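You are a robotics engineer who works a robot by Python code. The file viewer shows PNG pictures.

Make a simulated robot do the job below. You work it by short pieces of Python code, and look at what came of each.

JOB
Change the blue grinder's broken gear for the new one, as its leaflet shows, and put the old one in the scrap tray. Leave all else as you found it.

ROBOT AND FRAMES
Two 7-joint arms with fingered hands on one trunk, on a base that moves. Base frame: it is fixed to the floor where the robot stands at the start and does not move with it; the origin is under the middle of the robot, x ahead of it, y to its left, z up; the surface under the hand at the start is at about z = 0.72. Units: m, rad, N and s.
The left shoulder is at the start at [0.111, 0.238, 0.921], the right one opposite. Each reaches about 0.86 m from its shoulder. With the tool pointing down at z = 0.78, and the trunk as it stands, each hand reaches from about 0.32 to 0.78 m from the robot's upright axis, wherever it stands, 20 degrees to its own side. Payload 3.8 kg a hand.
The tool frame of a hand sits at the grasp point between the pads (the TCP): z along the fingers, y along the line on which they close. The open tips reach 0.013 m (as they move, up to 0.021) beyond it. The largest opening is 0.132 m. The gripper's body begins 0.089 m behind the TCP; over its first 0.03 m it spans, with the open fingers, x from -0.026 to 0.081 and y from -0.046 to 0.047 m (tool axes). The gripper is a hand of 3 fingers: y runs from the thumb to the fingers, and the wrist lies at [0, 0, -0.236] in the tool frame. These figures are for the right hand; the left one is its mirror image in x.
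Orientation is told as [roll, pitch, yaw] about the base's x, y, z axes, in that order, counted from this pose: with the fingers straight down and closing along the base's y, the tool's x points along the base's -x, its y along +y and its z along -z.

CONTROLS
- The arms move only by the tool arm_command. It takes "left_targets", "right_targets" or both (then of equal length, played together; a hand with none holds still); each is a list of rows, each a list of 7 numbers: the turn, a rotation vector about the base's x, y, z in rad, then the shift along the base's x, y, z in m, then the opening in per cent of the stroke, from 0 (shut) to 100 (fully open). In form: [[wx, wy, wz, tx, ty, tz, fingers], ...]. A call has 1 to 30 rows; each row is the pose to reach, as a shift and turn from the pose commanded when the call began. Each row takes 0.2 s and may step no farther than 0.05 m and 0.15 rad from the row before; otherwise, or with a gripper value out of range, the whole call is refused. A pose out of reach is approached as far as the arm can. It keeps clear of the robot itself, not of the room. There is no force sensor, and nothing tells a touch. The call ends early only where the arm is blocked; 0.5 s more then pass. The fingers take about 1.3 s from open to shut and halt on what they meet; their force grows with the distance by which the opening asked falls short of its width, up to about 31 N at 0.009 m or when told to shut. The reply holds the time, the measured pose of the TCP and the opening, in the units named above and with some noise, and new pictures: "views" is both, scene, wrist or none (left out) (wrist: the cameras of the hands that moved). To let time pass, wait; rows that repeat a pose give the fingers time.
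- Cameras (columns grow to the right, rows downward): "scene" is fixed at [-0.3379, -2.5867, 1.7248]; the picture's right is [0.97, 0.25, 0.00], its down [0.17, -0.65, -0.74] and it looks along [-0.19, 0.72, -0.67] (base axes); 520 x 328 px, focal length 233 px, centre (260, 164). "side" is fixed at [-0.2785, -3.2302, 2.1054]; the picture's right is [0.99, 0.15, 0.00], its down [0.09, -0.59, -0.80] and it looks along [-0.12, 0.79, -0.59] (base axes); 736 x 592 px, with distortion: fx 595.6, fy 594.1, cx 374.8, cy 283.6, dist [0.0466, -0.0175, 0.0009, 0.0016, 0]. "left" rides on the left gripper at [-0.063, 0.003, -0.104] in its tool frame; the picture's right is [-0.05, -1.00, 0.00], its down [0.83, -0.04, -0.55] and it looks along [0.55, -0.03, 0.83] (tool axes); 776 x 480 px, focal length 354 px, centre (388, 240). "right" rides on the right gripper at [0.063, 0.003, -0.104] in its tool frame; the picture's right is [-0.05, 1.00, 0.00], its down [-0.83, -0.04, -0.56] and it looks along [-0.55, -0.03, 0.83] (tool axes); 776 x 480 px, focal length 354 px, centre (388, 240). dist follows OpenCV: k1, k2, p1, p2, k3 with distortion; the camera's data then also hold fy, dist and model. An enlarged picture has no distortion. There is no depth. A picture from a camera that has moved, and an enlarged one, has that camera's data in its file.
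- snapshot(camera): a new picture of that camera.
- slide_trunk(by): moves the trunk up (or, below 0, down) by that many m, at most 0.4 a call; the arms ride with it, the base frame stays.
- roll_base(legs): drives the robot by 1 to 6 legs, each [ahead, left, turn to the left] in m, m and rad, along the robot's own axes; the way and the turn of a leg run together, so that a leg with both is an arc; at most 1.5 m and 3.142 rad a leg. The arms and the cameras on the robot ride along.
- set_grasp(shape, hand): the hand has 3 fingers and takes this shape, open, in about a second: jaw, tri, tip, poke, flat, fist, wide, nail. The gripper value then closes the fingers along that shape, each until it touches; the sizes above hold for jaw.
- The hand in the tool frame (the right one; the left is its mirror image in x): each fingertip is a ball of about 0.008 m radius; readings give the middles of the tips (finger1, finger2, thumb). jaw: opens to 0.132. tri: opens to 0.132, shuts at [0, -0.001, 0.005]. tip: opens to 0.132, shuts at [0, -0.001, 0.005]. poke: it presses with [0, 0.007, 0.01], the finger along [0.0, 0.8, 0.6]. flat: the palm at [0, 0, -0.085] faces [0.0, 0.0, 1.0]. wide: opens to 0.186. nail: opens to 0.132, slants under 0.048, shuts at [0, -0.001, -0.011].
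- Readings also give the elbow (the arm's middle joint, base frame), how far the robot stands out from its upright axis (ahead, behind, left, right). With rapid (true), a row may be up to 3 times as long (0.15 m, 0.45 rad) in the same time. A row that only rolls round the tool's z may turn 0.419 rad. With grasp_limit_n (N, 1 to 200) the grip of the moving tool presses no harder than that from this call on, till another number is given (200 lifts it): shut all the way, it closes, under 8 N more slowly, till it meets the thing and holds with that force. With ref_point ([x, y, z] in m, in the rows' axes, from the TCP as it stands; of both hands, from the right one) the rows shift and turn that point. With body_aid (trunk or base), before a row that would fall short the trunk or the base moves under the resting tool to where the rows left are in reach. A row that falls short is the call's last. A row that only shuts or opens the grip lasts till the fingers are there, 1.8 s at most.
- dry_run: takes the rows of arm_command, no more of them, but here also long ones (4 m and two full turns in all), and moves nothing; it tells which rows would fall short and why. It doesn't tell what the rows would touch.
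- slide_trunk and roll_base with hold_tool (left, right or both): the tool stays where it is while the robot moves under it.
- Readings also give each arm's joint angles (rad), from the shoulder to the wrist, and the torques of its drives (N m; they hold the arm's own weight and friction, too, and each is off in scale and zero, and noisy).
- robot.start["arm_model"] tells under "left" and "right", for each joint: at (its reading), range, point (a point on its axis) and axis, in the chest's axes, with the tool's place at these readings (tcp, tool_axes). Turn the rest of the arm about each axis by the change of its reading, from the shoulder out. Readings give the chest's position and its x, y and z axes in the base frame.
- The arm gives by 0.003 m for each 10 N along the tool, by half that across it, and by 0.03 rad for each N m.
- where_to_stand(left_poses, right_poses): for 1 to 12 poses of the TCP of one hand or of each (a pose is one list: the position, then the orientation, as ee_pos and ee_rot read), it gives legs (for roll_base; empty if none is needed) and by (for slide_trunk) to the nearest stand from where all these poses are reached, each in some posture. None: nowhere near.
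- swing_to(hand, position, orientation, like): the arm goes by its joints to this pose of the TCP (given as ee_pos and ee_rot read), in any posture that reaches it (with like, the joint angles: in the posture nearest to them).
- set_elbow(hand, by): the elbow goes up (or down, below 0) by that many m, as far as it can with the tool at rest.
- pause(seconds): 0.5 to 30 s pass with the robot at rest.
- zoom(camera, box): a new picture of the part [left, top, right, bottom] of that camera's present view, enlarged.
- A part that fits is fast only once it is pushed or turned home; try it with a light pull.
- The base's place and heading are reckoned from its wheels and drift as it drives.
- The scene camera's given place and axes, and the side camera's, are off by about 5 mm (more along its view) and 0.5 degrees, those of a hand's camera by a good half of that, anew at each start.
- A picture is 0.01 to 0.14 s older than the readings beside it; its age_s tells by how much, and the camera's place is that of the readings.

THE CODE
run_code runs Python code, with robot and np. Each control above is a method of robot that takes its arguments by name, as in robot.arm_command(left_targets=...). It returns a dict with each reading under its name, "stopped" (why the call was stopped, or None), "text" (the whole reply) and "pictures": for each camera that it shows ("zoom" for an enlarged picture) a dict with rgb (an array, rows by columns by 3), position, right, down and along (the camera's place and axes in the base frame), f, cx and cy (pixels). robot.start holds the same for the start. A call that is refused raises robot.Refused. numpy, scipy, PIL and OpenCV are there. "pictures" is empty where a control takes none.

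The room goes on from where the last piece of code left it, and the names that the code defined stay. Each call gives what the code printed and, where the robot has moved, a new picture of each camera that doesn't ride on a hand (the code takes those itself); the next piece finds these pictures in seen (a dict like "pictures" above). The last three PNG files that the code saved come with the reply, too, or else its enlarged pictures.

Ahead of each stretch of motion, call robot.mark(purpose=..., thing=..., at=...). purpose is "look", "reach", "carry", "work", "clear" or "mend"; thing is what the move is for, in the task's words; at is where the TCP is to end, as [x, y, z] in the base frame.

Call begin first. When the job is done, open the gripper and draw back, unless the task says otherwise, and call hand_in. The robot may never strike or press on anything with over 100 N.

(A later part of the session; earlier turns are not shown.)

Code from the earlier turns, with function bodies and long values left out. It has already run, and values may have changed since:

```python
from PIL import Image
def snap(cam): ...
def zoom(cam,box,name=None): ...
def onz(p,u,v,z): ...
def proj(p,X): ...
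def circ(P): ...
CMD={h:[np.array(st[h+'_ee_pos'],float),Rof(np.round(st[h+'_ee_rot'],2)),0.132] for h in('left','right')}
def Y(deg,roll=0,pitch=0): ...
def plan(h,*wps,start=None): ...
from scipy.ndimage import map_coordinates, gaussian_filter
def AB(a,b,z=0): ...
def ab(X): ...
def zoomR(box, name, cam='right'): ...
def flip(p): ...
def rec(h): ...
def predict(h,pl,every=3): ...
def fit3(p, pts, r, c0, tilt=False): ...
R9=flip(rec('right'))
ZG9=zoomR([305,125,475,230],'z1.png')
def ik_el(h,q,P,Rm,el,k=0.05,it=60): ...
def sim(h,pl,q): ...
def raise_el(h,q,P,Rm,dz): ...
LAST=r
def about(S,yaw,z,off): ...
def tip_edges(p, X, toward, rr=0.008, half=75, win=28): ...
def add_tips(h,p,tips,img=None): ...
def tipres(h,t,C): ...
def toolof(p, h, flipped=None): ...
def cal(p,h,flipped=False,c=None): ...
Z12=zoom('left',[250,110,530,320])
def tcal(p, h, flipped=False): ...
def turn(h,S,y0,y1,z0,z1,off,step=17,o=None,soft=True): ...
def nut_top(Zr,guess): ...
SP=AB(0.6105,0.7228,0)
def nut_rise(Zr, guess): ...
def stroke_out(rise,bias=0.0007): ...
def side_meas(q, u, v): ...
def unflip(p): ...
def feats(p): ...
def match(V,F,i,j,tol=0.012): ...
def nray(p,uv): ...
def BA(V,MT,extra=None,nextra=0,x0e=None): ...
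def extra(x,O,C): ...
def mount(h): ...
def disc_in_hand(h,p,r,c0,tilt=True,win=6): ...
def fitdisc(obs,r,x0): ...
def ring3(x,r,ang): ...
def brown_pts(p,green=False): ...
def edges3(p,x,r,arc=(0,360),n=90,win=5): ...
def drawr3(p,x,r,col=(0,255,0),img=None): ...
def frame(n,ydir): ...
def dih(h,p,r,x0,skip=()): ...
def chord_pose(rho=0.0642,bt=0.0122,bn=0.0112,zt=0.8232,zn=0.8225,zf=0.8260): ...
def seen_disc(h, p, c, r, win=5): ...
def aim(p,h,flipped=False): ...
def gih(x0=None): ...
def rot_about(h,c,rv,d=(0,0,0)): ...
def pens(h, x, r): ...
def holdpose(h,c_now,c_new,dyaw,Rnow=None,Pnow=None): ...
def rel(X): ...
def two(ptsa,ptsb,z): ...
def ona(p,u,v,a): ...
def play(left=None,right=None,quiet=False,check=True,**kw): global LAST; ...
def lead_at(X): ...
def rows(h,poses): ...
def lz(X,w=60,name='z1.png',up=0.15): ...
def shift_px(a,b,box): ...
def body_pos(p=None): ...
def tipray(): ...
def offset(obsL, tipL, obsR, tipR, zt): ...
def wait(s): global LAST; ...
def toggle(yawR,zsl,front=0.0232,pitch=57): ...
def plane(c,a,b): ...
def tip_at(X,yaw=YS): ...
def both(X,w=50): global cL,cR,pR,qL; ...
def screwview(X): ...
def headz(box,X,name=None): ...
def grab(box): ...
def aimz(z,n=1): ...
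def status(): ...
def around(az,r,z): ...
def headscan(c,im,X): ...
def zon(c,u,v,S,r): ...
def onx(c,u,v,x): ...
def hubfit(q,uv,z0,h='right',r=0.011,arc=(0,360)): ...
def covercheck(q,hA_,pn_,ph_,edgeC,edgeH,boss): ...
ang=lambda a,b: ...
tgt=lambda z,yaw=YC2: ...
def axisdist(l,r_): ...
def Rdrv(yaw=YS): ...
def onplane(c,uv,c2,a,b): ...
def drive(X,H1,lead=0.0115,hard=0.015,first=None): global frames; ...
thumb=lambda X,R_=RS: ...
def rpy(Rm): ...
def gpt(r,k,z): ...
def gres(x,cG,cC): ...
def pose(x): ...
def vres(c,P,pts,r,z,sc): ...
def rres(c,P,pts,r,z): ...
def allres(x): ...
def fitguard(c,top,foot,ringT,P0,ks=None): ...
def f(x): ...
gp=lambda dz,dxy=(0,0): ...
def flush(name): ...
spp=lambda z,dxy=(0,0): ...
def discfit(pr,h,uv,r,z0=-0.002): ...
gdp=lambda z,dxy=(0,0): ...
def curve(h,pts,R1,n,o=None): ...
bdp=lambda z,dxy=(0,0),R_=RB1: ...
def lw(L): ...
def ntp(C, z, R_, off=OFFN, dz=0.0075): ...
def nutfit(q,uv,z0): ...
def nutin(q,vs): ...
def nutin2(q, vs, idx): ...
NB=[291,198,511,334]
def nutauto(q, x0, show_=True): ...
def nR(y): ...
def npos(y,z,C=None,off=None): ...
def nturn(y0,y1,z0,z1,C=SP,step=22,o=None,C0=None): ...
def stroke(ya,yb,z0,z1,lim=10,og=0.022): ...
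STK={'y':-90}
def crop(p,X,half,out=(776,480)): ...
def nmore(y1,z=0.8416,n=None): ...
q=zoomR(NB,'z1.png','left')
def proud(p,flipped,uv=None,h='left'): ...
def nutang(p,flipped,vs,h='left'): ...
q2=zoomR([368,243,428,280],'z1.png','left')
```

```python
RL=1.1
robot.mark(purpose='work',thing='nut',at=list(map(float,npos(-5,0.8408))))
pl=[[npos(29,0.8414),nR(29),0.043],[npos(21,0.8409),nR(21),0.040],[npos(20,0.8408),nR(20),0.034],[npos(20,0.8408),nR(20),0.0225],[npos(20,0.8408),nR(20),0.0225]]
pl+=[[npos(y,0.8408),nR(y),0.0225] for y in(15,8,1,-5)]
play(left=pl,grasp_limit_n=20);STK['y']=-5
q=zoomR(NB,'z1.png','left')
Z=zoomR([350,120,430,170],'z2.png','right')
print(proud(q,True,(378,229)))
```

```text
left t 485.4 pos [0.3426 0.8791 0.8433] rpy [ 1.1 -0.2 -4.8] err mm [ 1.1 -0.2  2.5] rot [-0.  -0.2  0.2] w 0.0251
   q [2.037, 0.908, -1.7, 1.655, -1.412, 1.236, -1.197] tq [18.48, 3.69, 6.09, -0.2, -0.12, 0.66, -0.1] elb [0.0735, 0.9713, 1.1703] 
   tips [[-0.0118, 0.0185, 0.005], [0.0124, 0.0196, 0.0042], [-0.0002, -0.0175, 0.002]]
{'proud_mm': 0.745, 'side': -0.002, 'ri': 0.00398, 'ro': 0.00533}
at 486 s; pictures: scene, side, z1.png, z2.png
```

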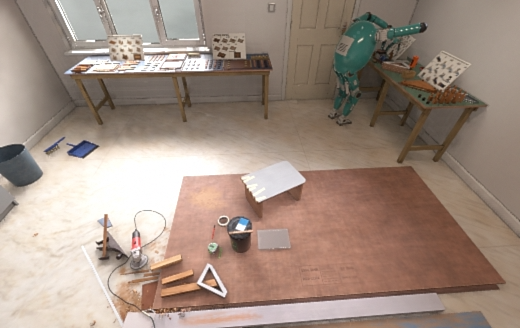

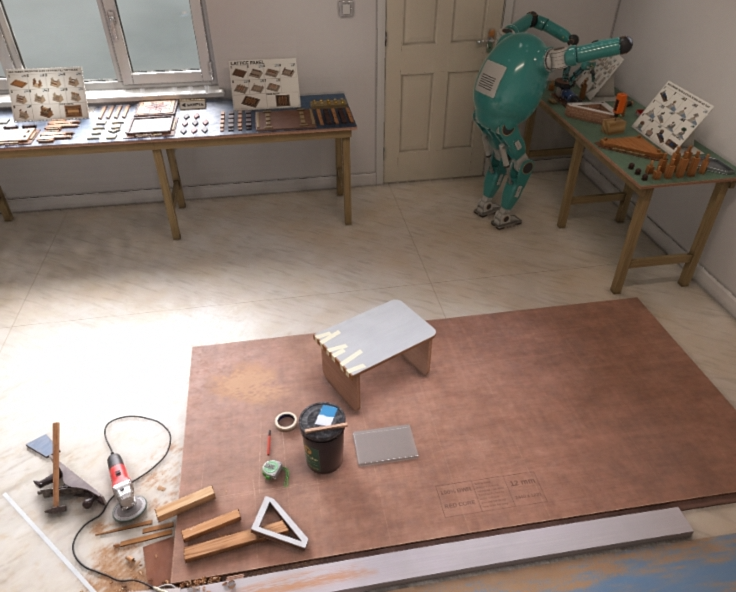

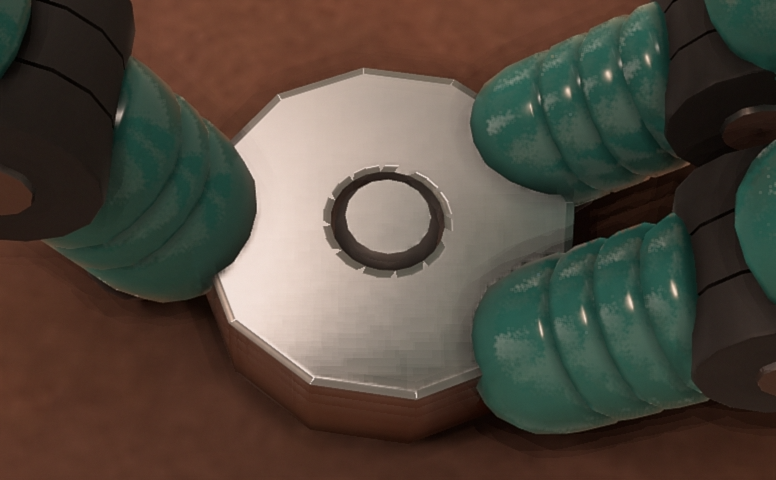

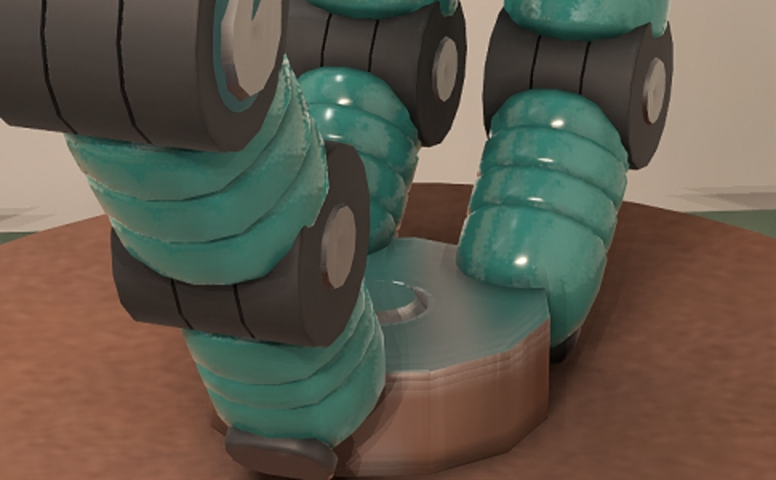

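```python
def nutang(p,flipped,vs,cuv,h='left'):
    c=cal(p,h,flipped);V=np.array([onz(c,u,v,0.8395) for u,v in vs]);cc=onz(c,*cuv,0.8395);a=np.arctan2(V[:,1]-cc[1],V[:,0]-cc[0])
    return round(float(np.degrees(np.angle(np.exp(12j*a).mean())/12)%30),1)
print('now',nutang(q,True,[(364,69),(453,80),(416,397),(312,383),(231,322),(279,94)],(388,220)))
print('orig',nutang(Z12,False,[(325,135),(394,135),(450,166),(484,217),(482,272),(450,320),(396,343),(335,344),(282,320),(248,274),(241,220),(270,168)],(364,247)))
print(LAST['left_joint torques'])
```

```text
now 4.8
orig 18.9
[18.48, 3.69, 6.09, -0.2, -0.12, 0.66, -0.1]
at 486 s; pictures: none, as the robot has not moved
```

```python
robot.mark(purpose='work',thing='nut',at=list(map(float,npos(-30,0.8408))))
pl=[[npos(y,0.8408),nR(y),0.014] for y in(-6,-13,-22,-30)]
play(left=pl,grasp_limit_n=31);STK['y']=-30
qg2=zoomR(NB,'z1.png','left')
Z=zoomR([350,120,430,170],'z2.png','right')
print(proud(qg2,True,(378,229)))
```

```text
left t 487.4 pos [0.3397 0.8777 0.8446] rpy [ -0.2  -0.2 -28.8] err mm [-0.6 -2.   3.8] rot [-1.2  0.4  1.2] w 0.022
   q [2.028, 0.922, -1.679, 1.651, -1.393, 1.246, -1.637] tq [16.77, 2.63, 4.07, -0.41, -1.58, -0.2, -0.49] elb [0.0725, 0.9707, 1.1706] 
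   tips [[-0.0117, 0.0199, 0.0064], [0.0117, 0.0192, 0.0063], [0.0, -0.0106, -0.0013]]
{'proud_mm': 0.854, 'side': 0.003, 'ri': 0.00399, 'ro': 0.00534}
at 487 s; pictures: scene, side, z1.png, z2.png
```

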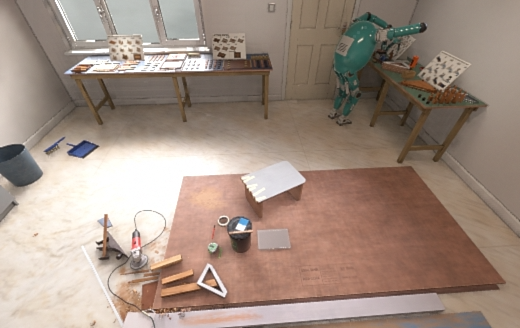

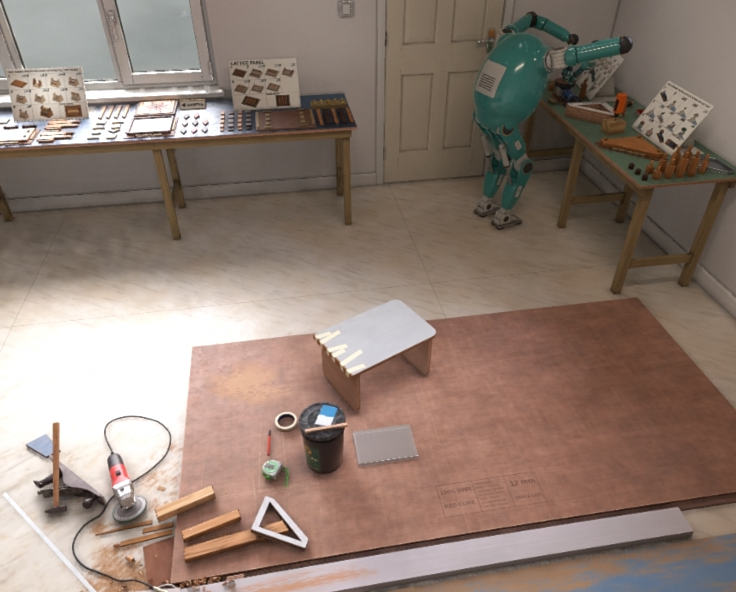

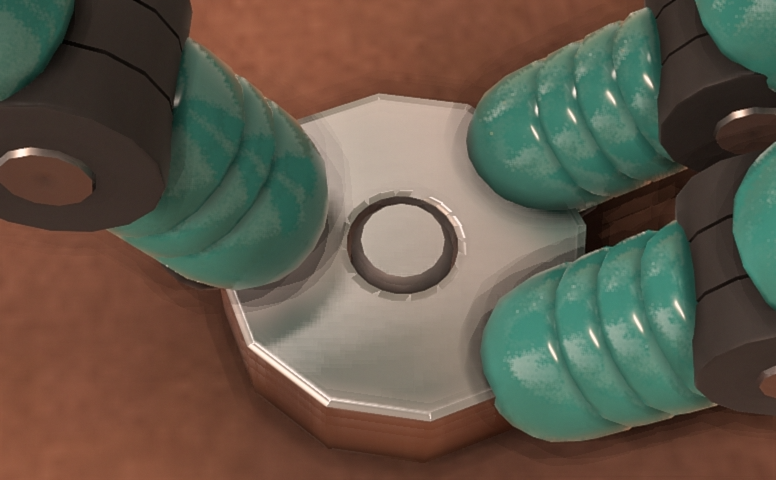

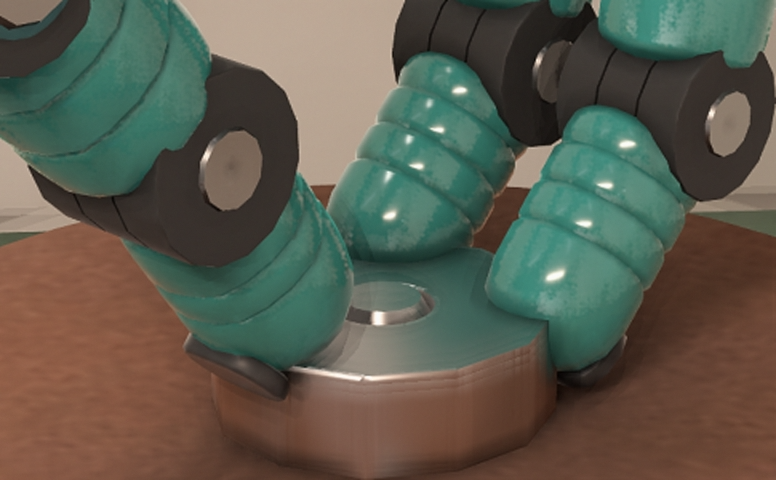

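```python
robot.mark(purpose='clear',thing='nut',at=list(map(float,npos(-30,0.8430))))
play(left=plan('left',dict(o=0.030,z=0.8430,n=1),dict(o=0.046,n=1)))
qg3=zoomR(NB,'z1.png','left')
Z=zoomR([350,120,430,170],'z2.png','right')
ZGn=zoomR([303,112,473,217],'z3.png','right')
print(proud(qg3,True,(378,229)))
```

```text
left t 488.7 pos [0.3394 0.8795 0.843 ] rpy [  1.   -0.1 -29.8] err mm [-0.9 -0.2  0. ] rot [-0.1 -0.1  0.2] w 0.048
   q [2.032, 0.922, -1.686, 1.665, -1.419, 1.239, -1.632] tq [21.78, 2.95, 8.42, -0.37, -0.15, -0.06, 0.02] elb [0.0725, 0.9707, 1.1706] 
   tips [[-0.0124, 0.0302, 0.0049], [0.0122, 0.0323, 0.0052], [-0.0005, -0.0333, 0.0039]]
{'proud_mm': 0.821, 'side': -0.004, 'ri': 0.00395, 'ro': 0.00529}
at 489 s; pictures: scene, side, z1.png, z2.png, z3.png
```

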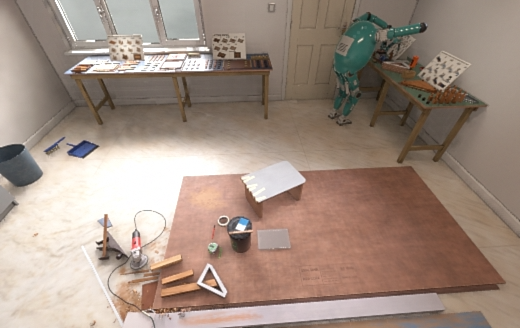

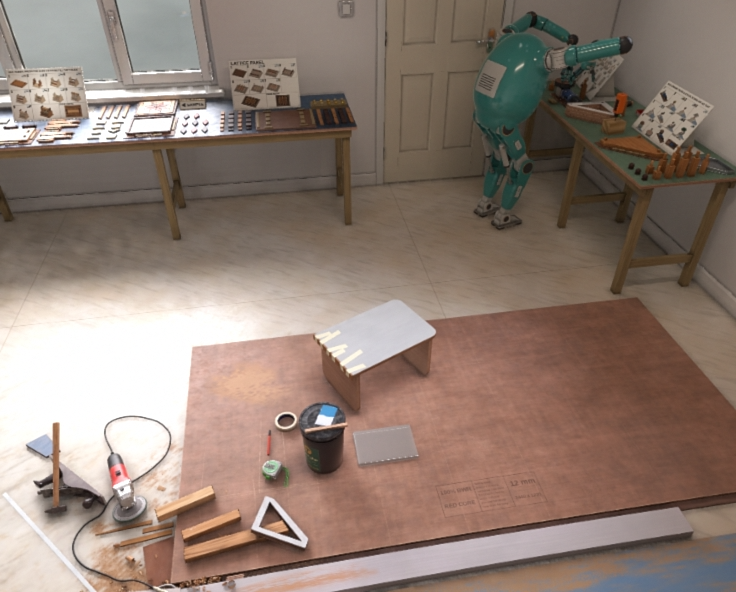

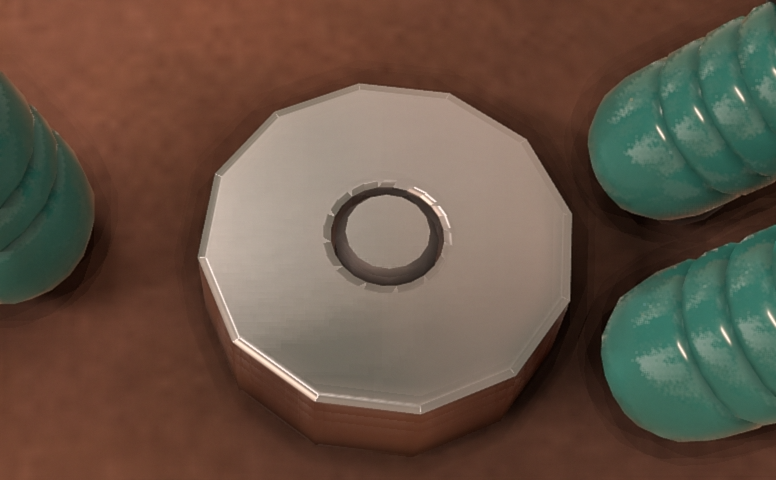

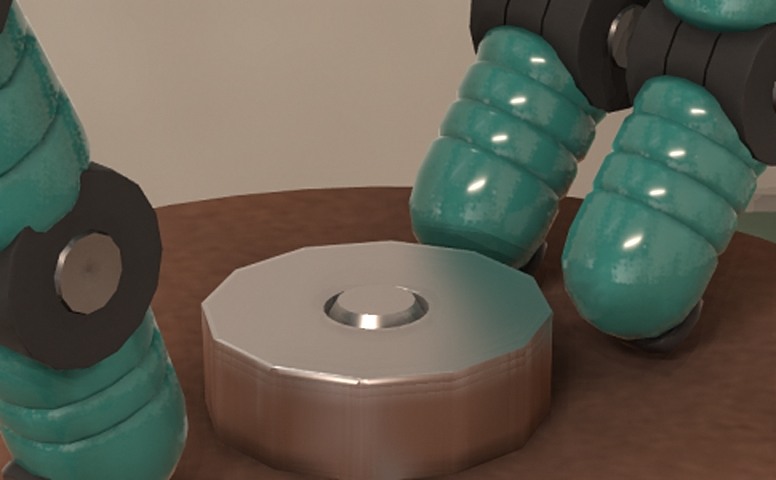

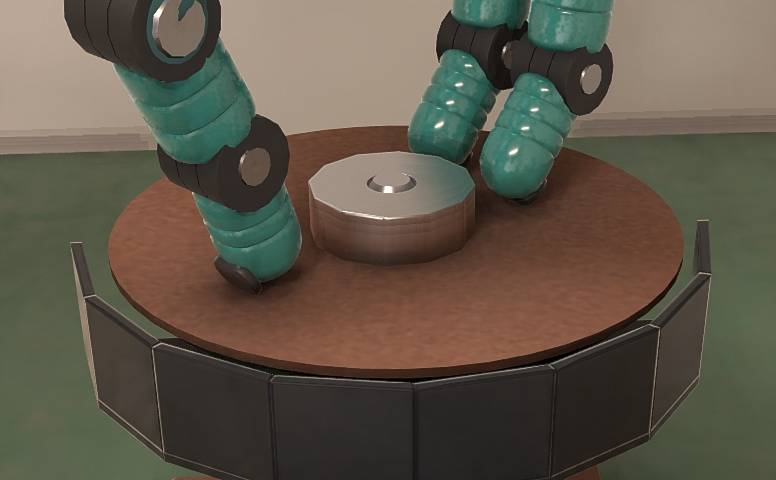

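```python
v3=[(360,84),(449,93),(525,139),(571,213),(570,302),(514,376),(420,414),(315,402),(234,343),(198,259),(217,175),(277,114)]
print('angle',nutang(qg3,True,v3,(387,236)));nutin2(qg3,v3,list(range(12)))
RL=1.4
robot.mark(purpose='work',thing='nut',at=list(map(float,npos(-75,0.8412))))
pl=[[npos(-34,0.8414),nR(-34),0.036],[npos(-35,0.8412),nR(-35),0.024],[npos(-35,0.8412),nR(-35),0.024]]
pl+=[[npos(y,0.8412),nR(y),0.024] for y in(-41,-50,-59,-68,-75)]
play(left=pl,grasp_limit_n=15);STK['y']=-75
qg4=zoomR(NB,'z1.png','left')
Z=zoomR([350,120,430,170],'z2.png','right')
print(proud(qg4,True,(385,232)))
```

```text
angle 11.4
nut top in tool [-0.0003  0.0033  0.0043] spin 11.0 tilt [-0.2  0.7] rms 1.02
left t 490.8 pos [0.3394 0.8818 0.8415] rpy [  1.4   0.  -75.1] err mm [0.4 0.2 0.3] rot [ 0.  -0.  -0.1] w 0.0242
   q [1.99, 0.934, -1.648, 1.667, -1.443, 1.244, -2.429] tq [19.34, 2.72, 7.73, 0.21, 0.28, -0.14, -0.08] elb [0.0644, 0.9778, 1.1628] 
   tips [[-0.0119, 0.0198, 0.0053], [0.0123, 0.0196, 0.0037], [0.0001, -0.0168, 0.0023]]
{'proud_mm': 0.836, 'side': 0.005, 'ri': 0.00397, 'ro': 0.0053}
at 491 s; pictures: scene, side, z1.png, z2.png
```

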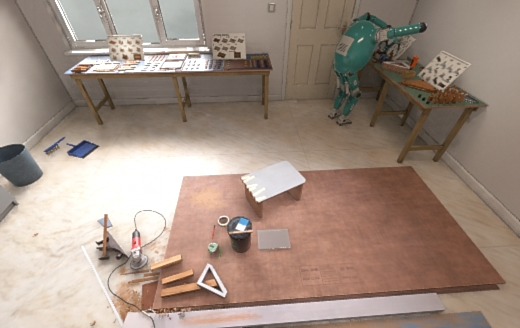

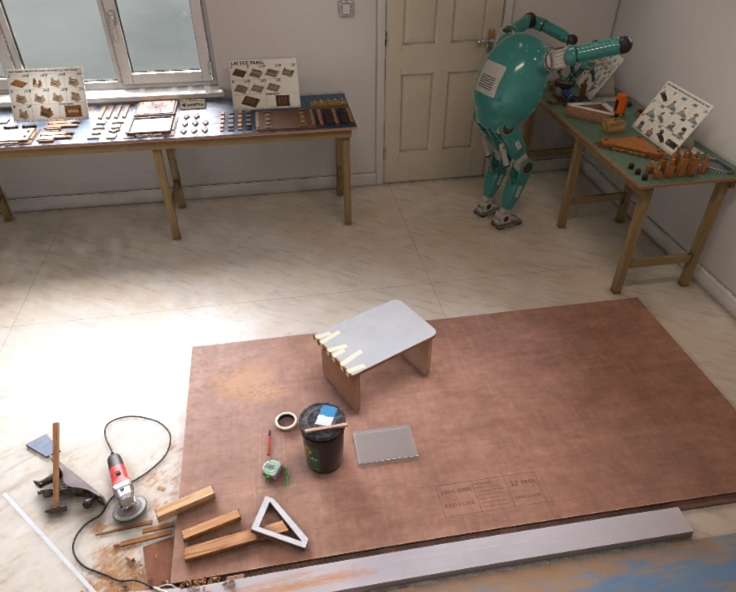

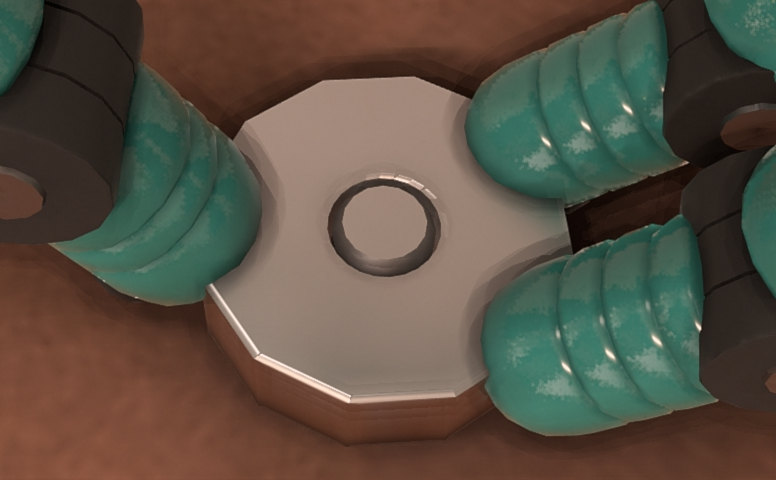

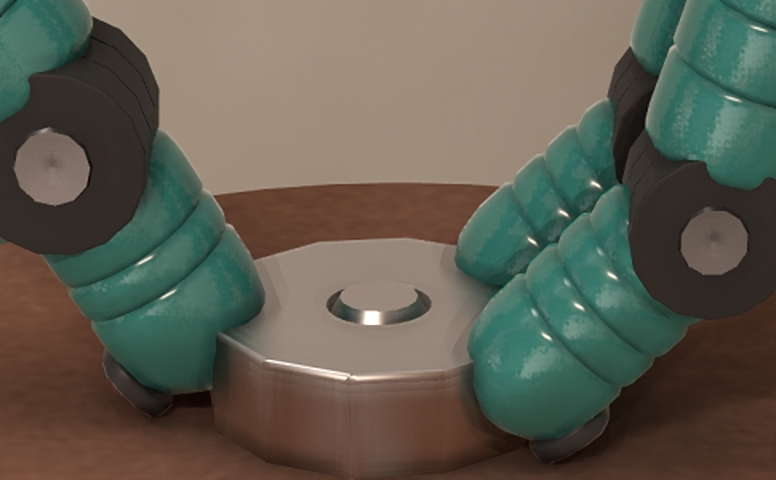

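```python
print('angle',nutang(qg4,True,[(323,80),(415,76),(457,397),(349,402),(255,357),(207,287),(244,122)],(384,227)))
pe=AB(0.47,0.80,0.96)
sv=CMD['left'];pl=plan('left',dict(o=0.045,z=0.8425,n=2));CMD['left']=pl[-1];cur=pl[-1][0]
pl2=curve('left',[np.r_[cur[:2],0.92],np.r_[cur[:2]*0.6+0.4*pe[:2],0.96],pe],Y(-20),12,o=0.132);CMD['left']=sv
s=sim('left',pl+pl2,np.array(LAST['left_joint angles']))
for (P,R_,w),x in zip(pl+pl2,s): print(np.round(ab(P),3),round(w,3),np.round(x[[1,3,-1]],3))
```

```text
angle 7.3
[0.608 0.723 0.842] 0.035 [ 0.903  0.    -2.426]
[0.608 0.723 0.842] 0.045 [ 0.903  0.    -2.426]
[0.607 0.723 0.847] 0.047 [ 0.903  0.    -2.408]
[0.607 0.724 0.859] 0.051 [ 0.904  0.    -2.359]
[0.603 0.725 0.877] 0.059 [ 0.907  0.    -2.284]
[0.596 0.73  0.898] 0.068 [ 0.912  0.    -2.188]
[0.582 0.737 0.918] 0.078 [ 0.921  0.    -2.076]
[0.563 0.748 0.935] 0.088 [ 0.933  0.    -1.957]
[0.542 0.76  0.947] 0.099 [ 0.945  0.    -1.841]
[0.52  0.772 0.954] 0.109 [ 0.956  0.    -1.735]
[0.5   0.783 0.958] 0.118 [ 0.965  0.    -1.646]
[0.484 0.792 0.96 ] 0.126 [ 0.972  0.    -1.578]
[0.474 0.798 0.96 ] 0.13 [ 0.976  0.    -1.534]
[0.47 0.8  0.96] 0.132 [ 0.977  0.    -1.519]
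at 491 s; pictures: none, as the robot has not moved
```

```python
robot.mark(purpose='clear',thing='nut',at=list(map(float,pe)))
play(left=pl+pl2)
ZGn=zoomR([303,112,473,217],'z1.png','right')
Rf=flip(snap('right'));Image.fromarray(Rf['rgb']).save('z2.png')
a=Image.fromarray(ZG9['rgb']);b=Image.fromarray(ZGn['rgb'])
im=Image.new('RGB',(776,960));im.paste(a,(0,0));im.paste(b,(0,480));im.save('z1.png')
r9=R9['rgb'];print(R9['down'])
Image.fromarray(r9 if R9['down'][2]<0 else r9[::-1,::-1]).save('z3.png')
```

```text
left t 495.0 pos [0.1836 0.9097 0.961 ] rpy [ -0.1   0.2 -20.1] err mm [-0.3  0.3  1. ] rot [ 0.   0.2 -0.1] w 0.1306
   q [2.182, 1.47, -1.609, 2.126, -1.267, 1.431, -1.525] tq [14.28, 0.81, 8.03, -0.96, -0.04, 0.05, -0.04] elb [-0.1003, 0.9968, 1.2316] 
   tips [[-0.012, 0.0749, 0.0046], [0.0119, 0.0745, 0.0051], [-0.0003, -0.0745, 0.0036]]
[ 0.1539 -0.57   -0.8071]
at 495 s; pictures: scene, side, z2.png, z1.png, z3.png
```

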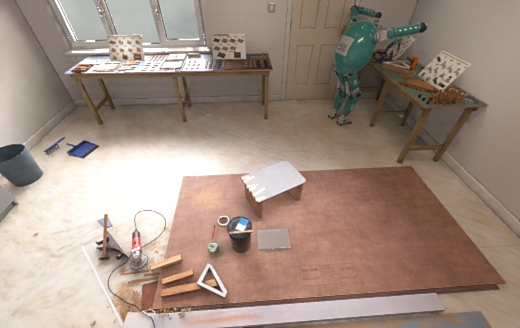

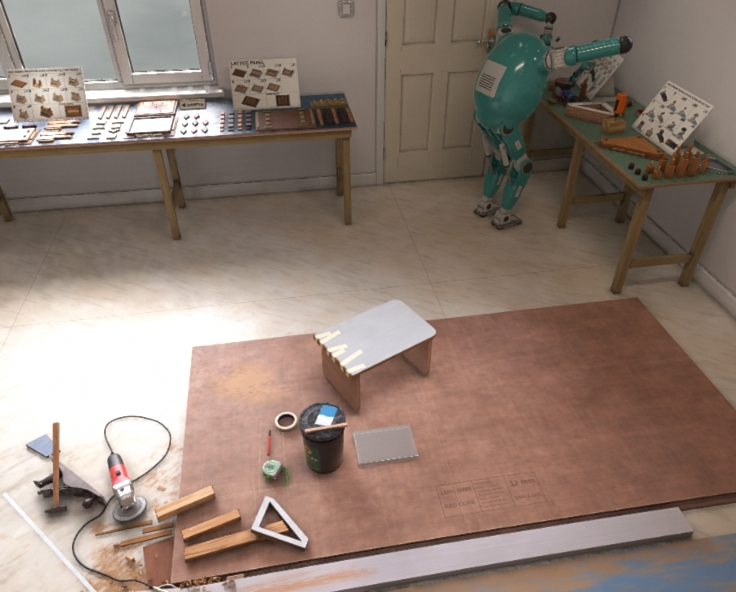

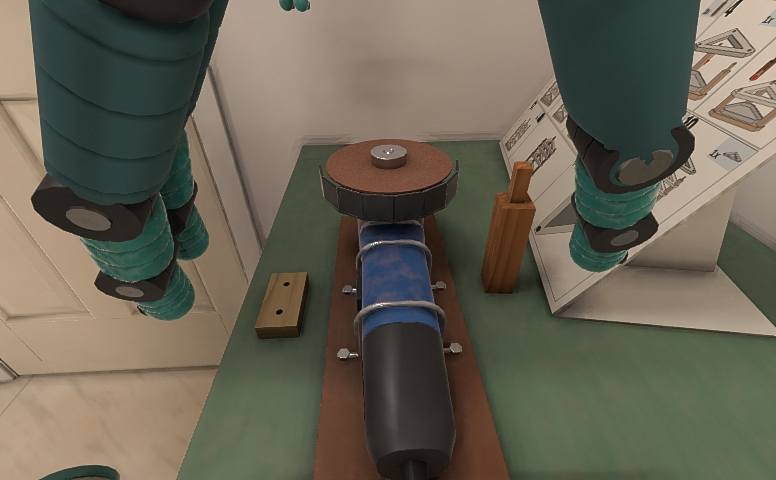

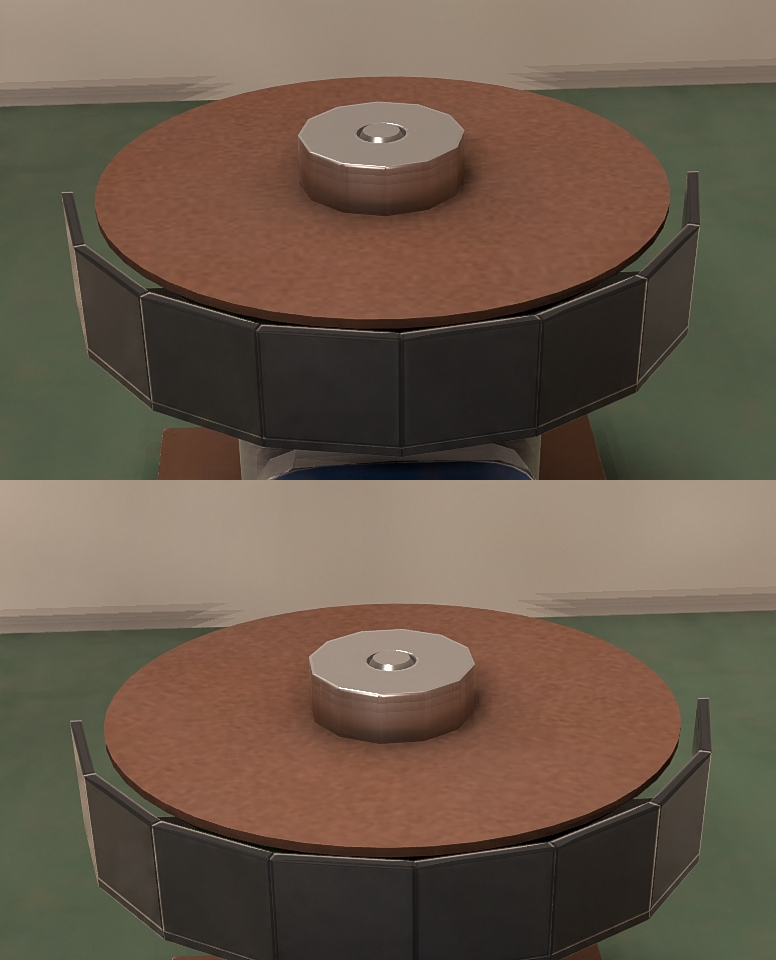

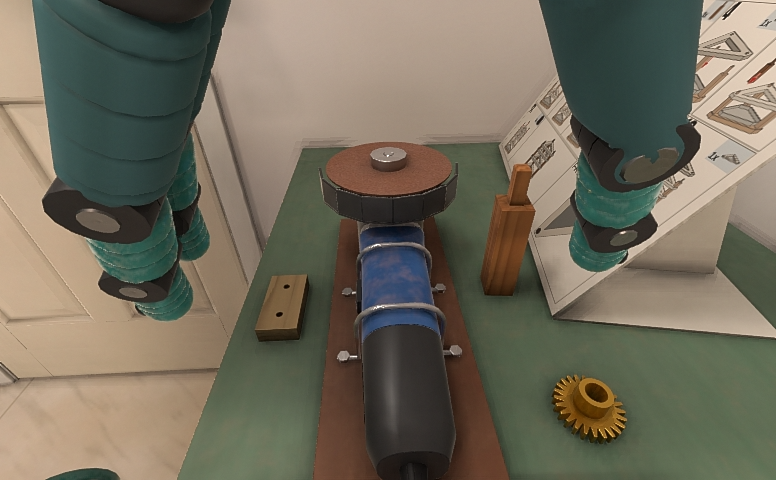

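```python
pe=AB(0.47,0.44,0.99);cur=CMD['right'][0]
pl=curve('right',[cur+[0,0,0.06],pe],Y(100,0,-8),8)
s=sim('right',pl,np.array(LAST['right_joint angles']))
print(np.round(s[:,:4],3))
robot.mark(purpose='clear',thing='blue grinder',at=list(map(float,pe)))
play(right=pl)
Rf=flip(snap('right'));Image.fromarray(Rf['rgb']).save('z2.png')
ZS=zoom('side',[540,50,660,146],'z1.png')
```

```text
[[0.591 0.123 1.211 0.   ]
 [0.588 0.123 1.222 0.   ]
 [0.582 0.122 1.235 0.   ]
 [0.576 0.121 1.247 0.   ]
 [0.572 0.122 1.259 0.   ]
 [0.568 0.126 1.269 0.   ]
 [0.566 0.129 1.276 0.   ]
 [0.565 0.131 1.279 0.   ]]
right t 497.0 pos [0.3009 0.5673 0.9898] rpy [ -0.3  -7.8 100.2] err mm [-0.2 -1.7 -0.2] rot [-0.1 -0.4  0.2] w 0.1315
   q [2.466, 1.286, -1.564, 2.513, 1.979, -1.21, -0.963] tq [8.38, 2.15, 3.13, -2.64, 0.12, 0.16, 0.15] elb [0.4863, 0.3073, 1.285] 
   tips [[0.0118, 0.0736, 0.0057], [-0.0122, 0.0743, 0.0056], [-0.0004, -0.0746, 0.0038]]
at 497 s; pictures: scene, side, z2.png, z1.png
```

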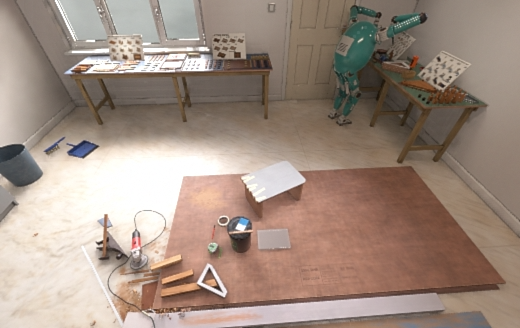

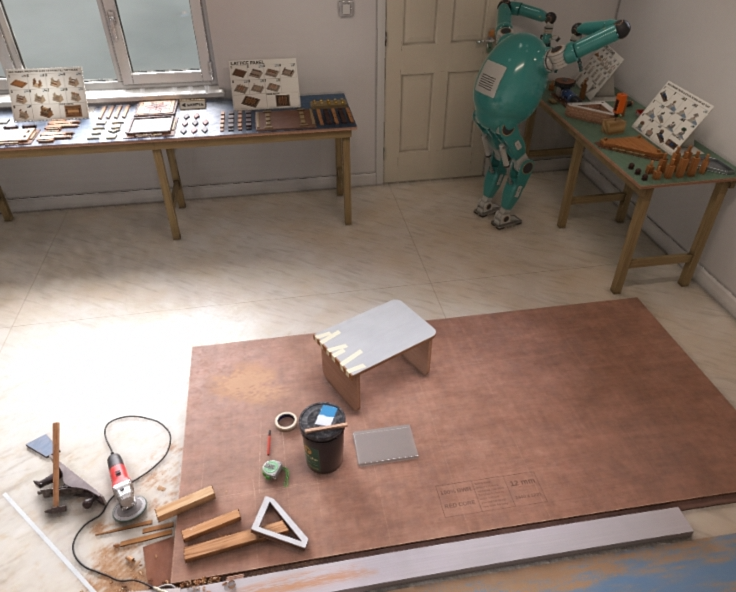

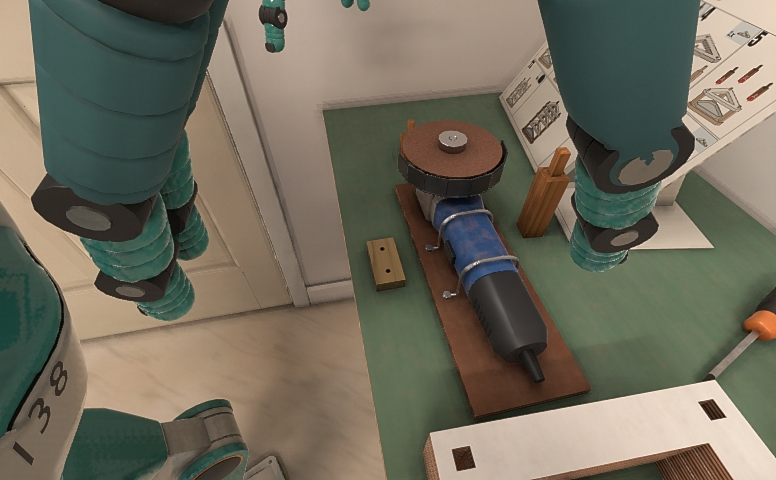

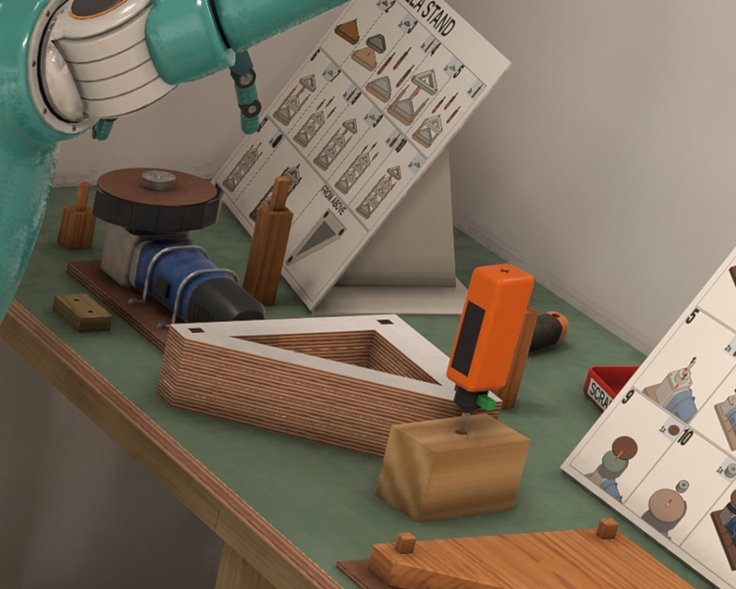

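Request:
hand_in()

```text
Handed in.
```

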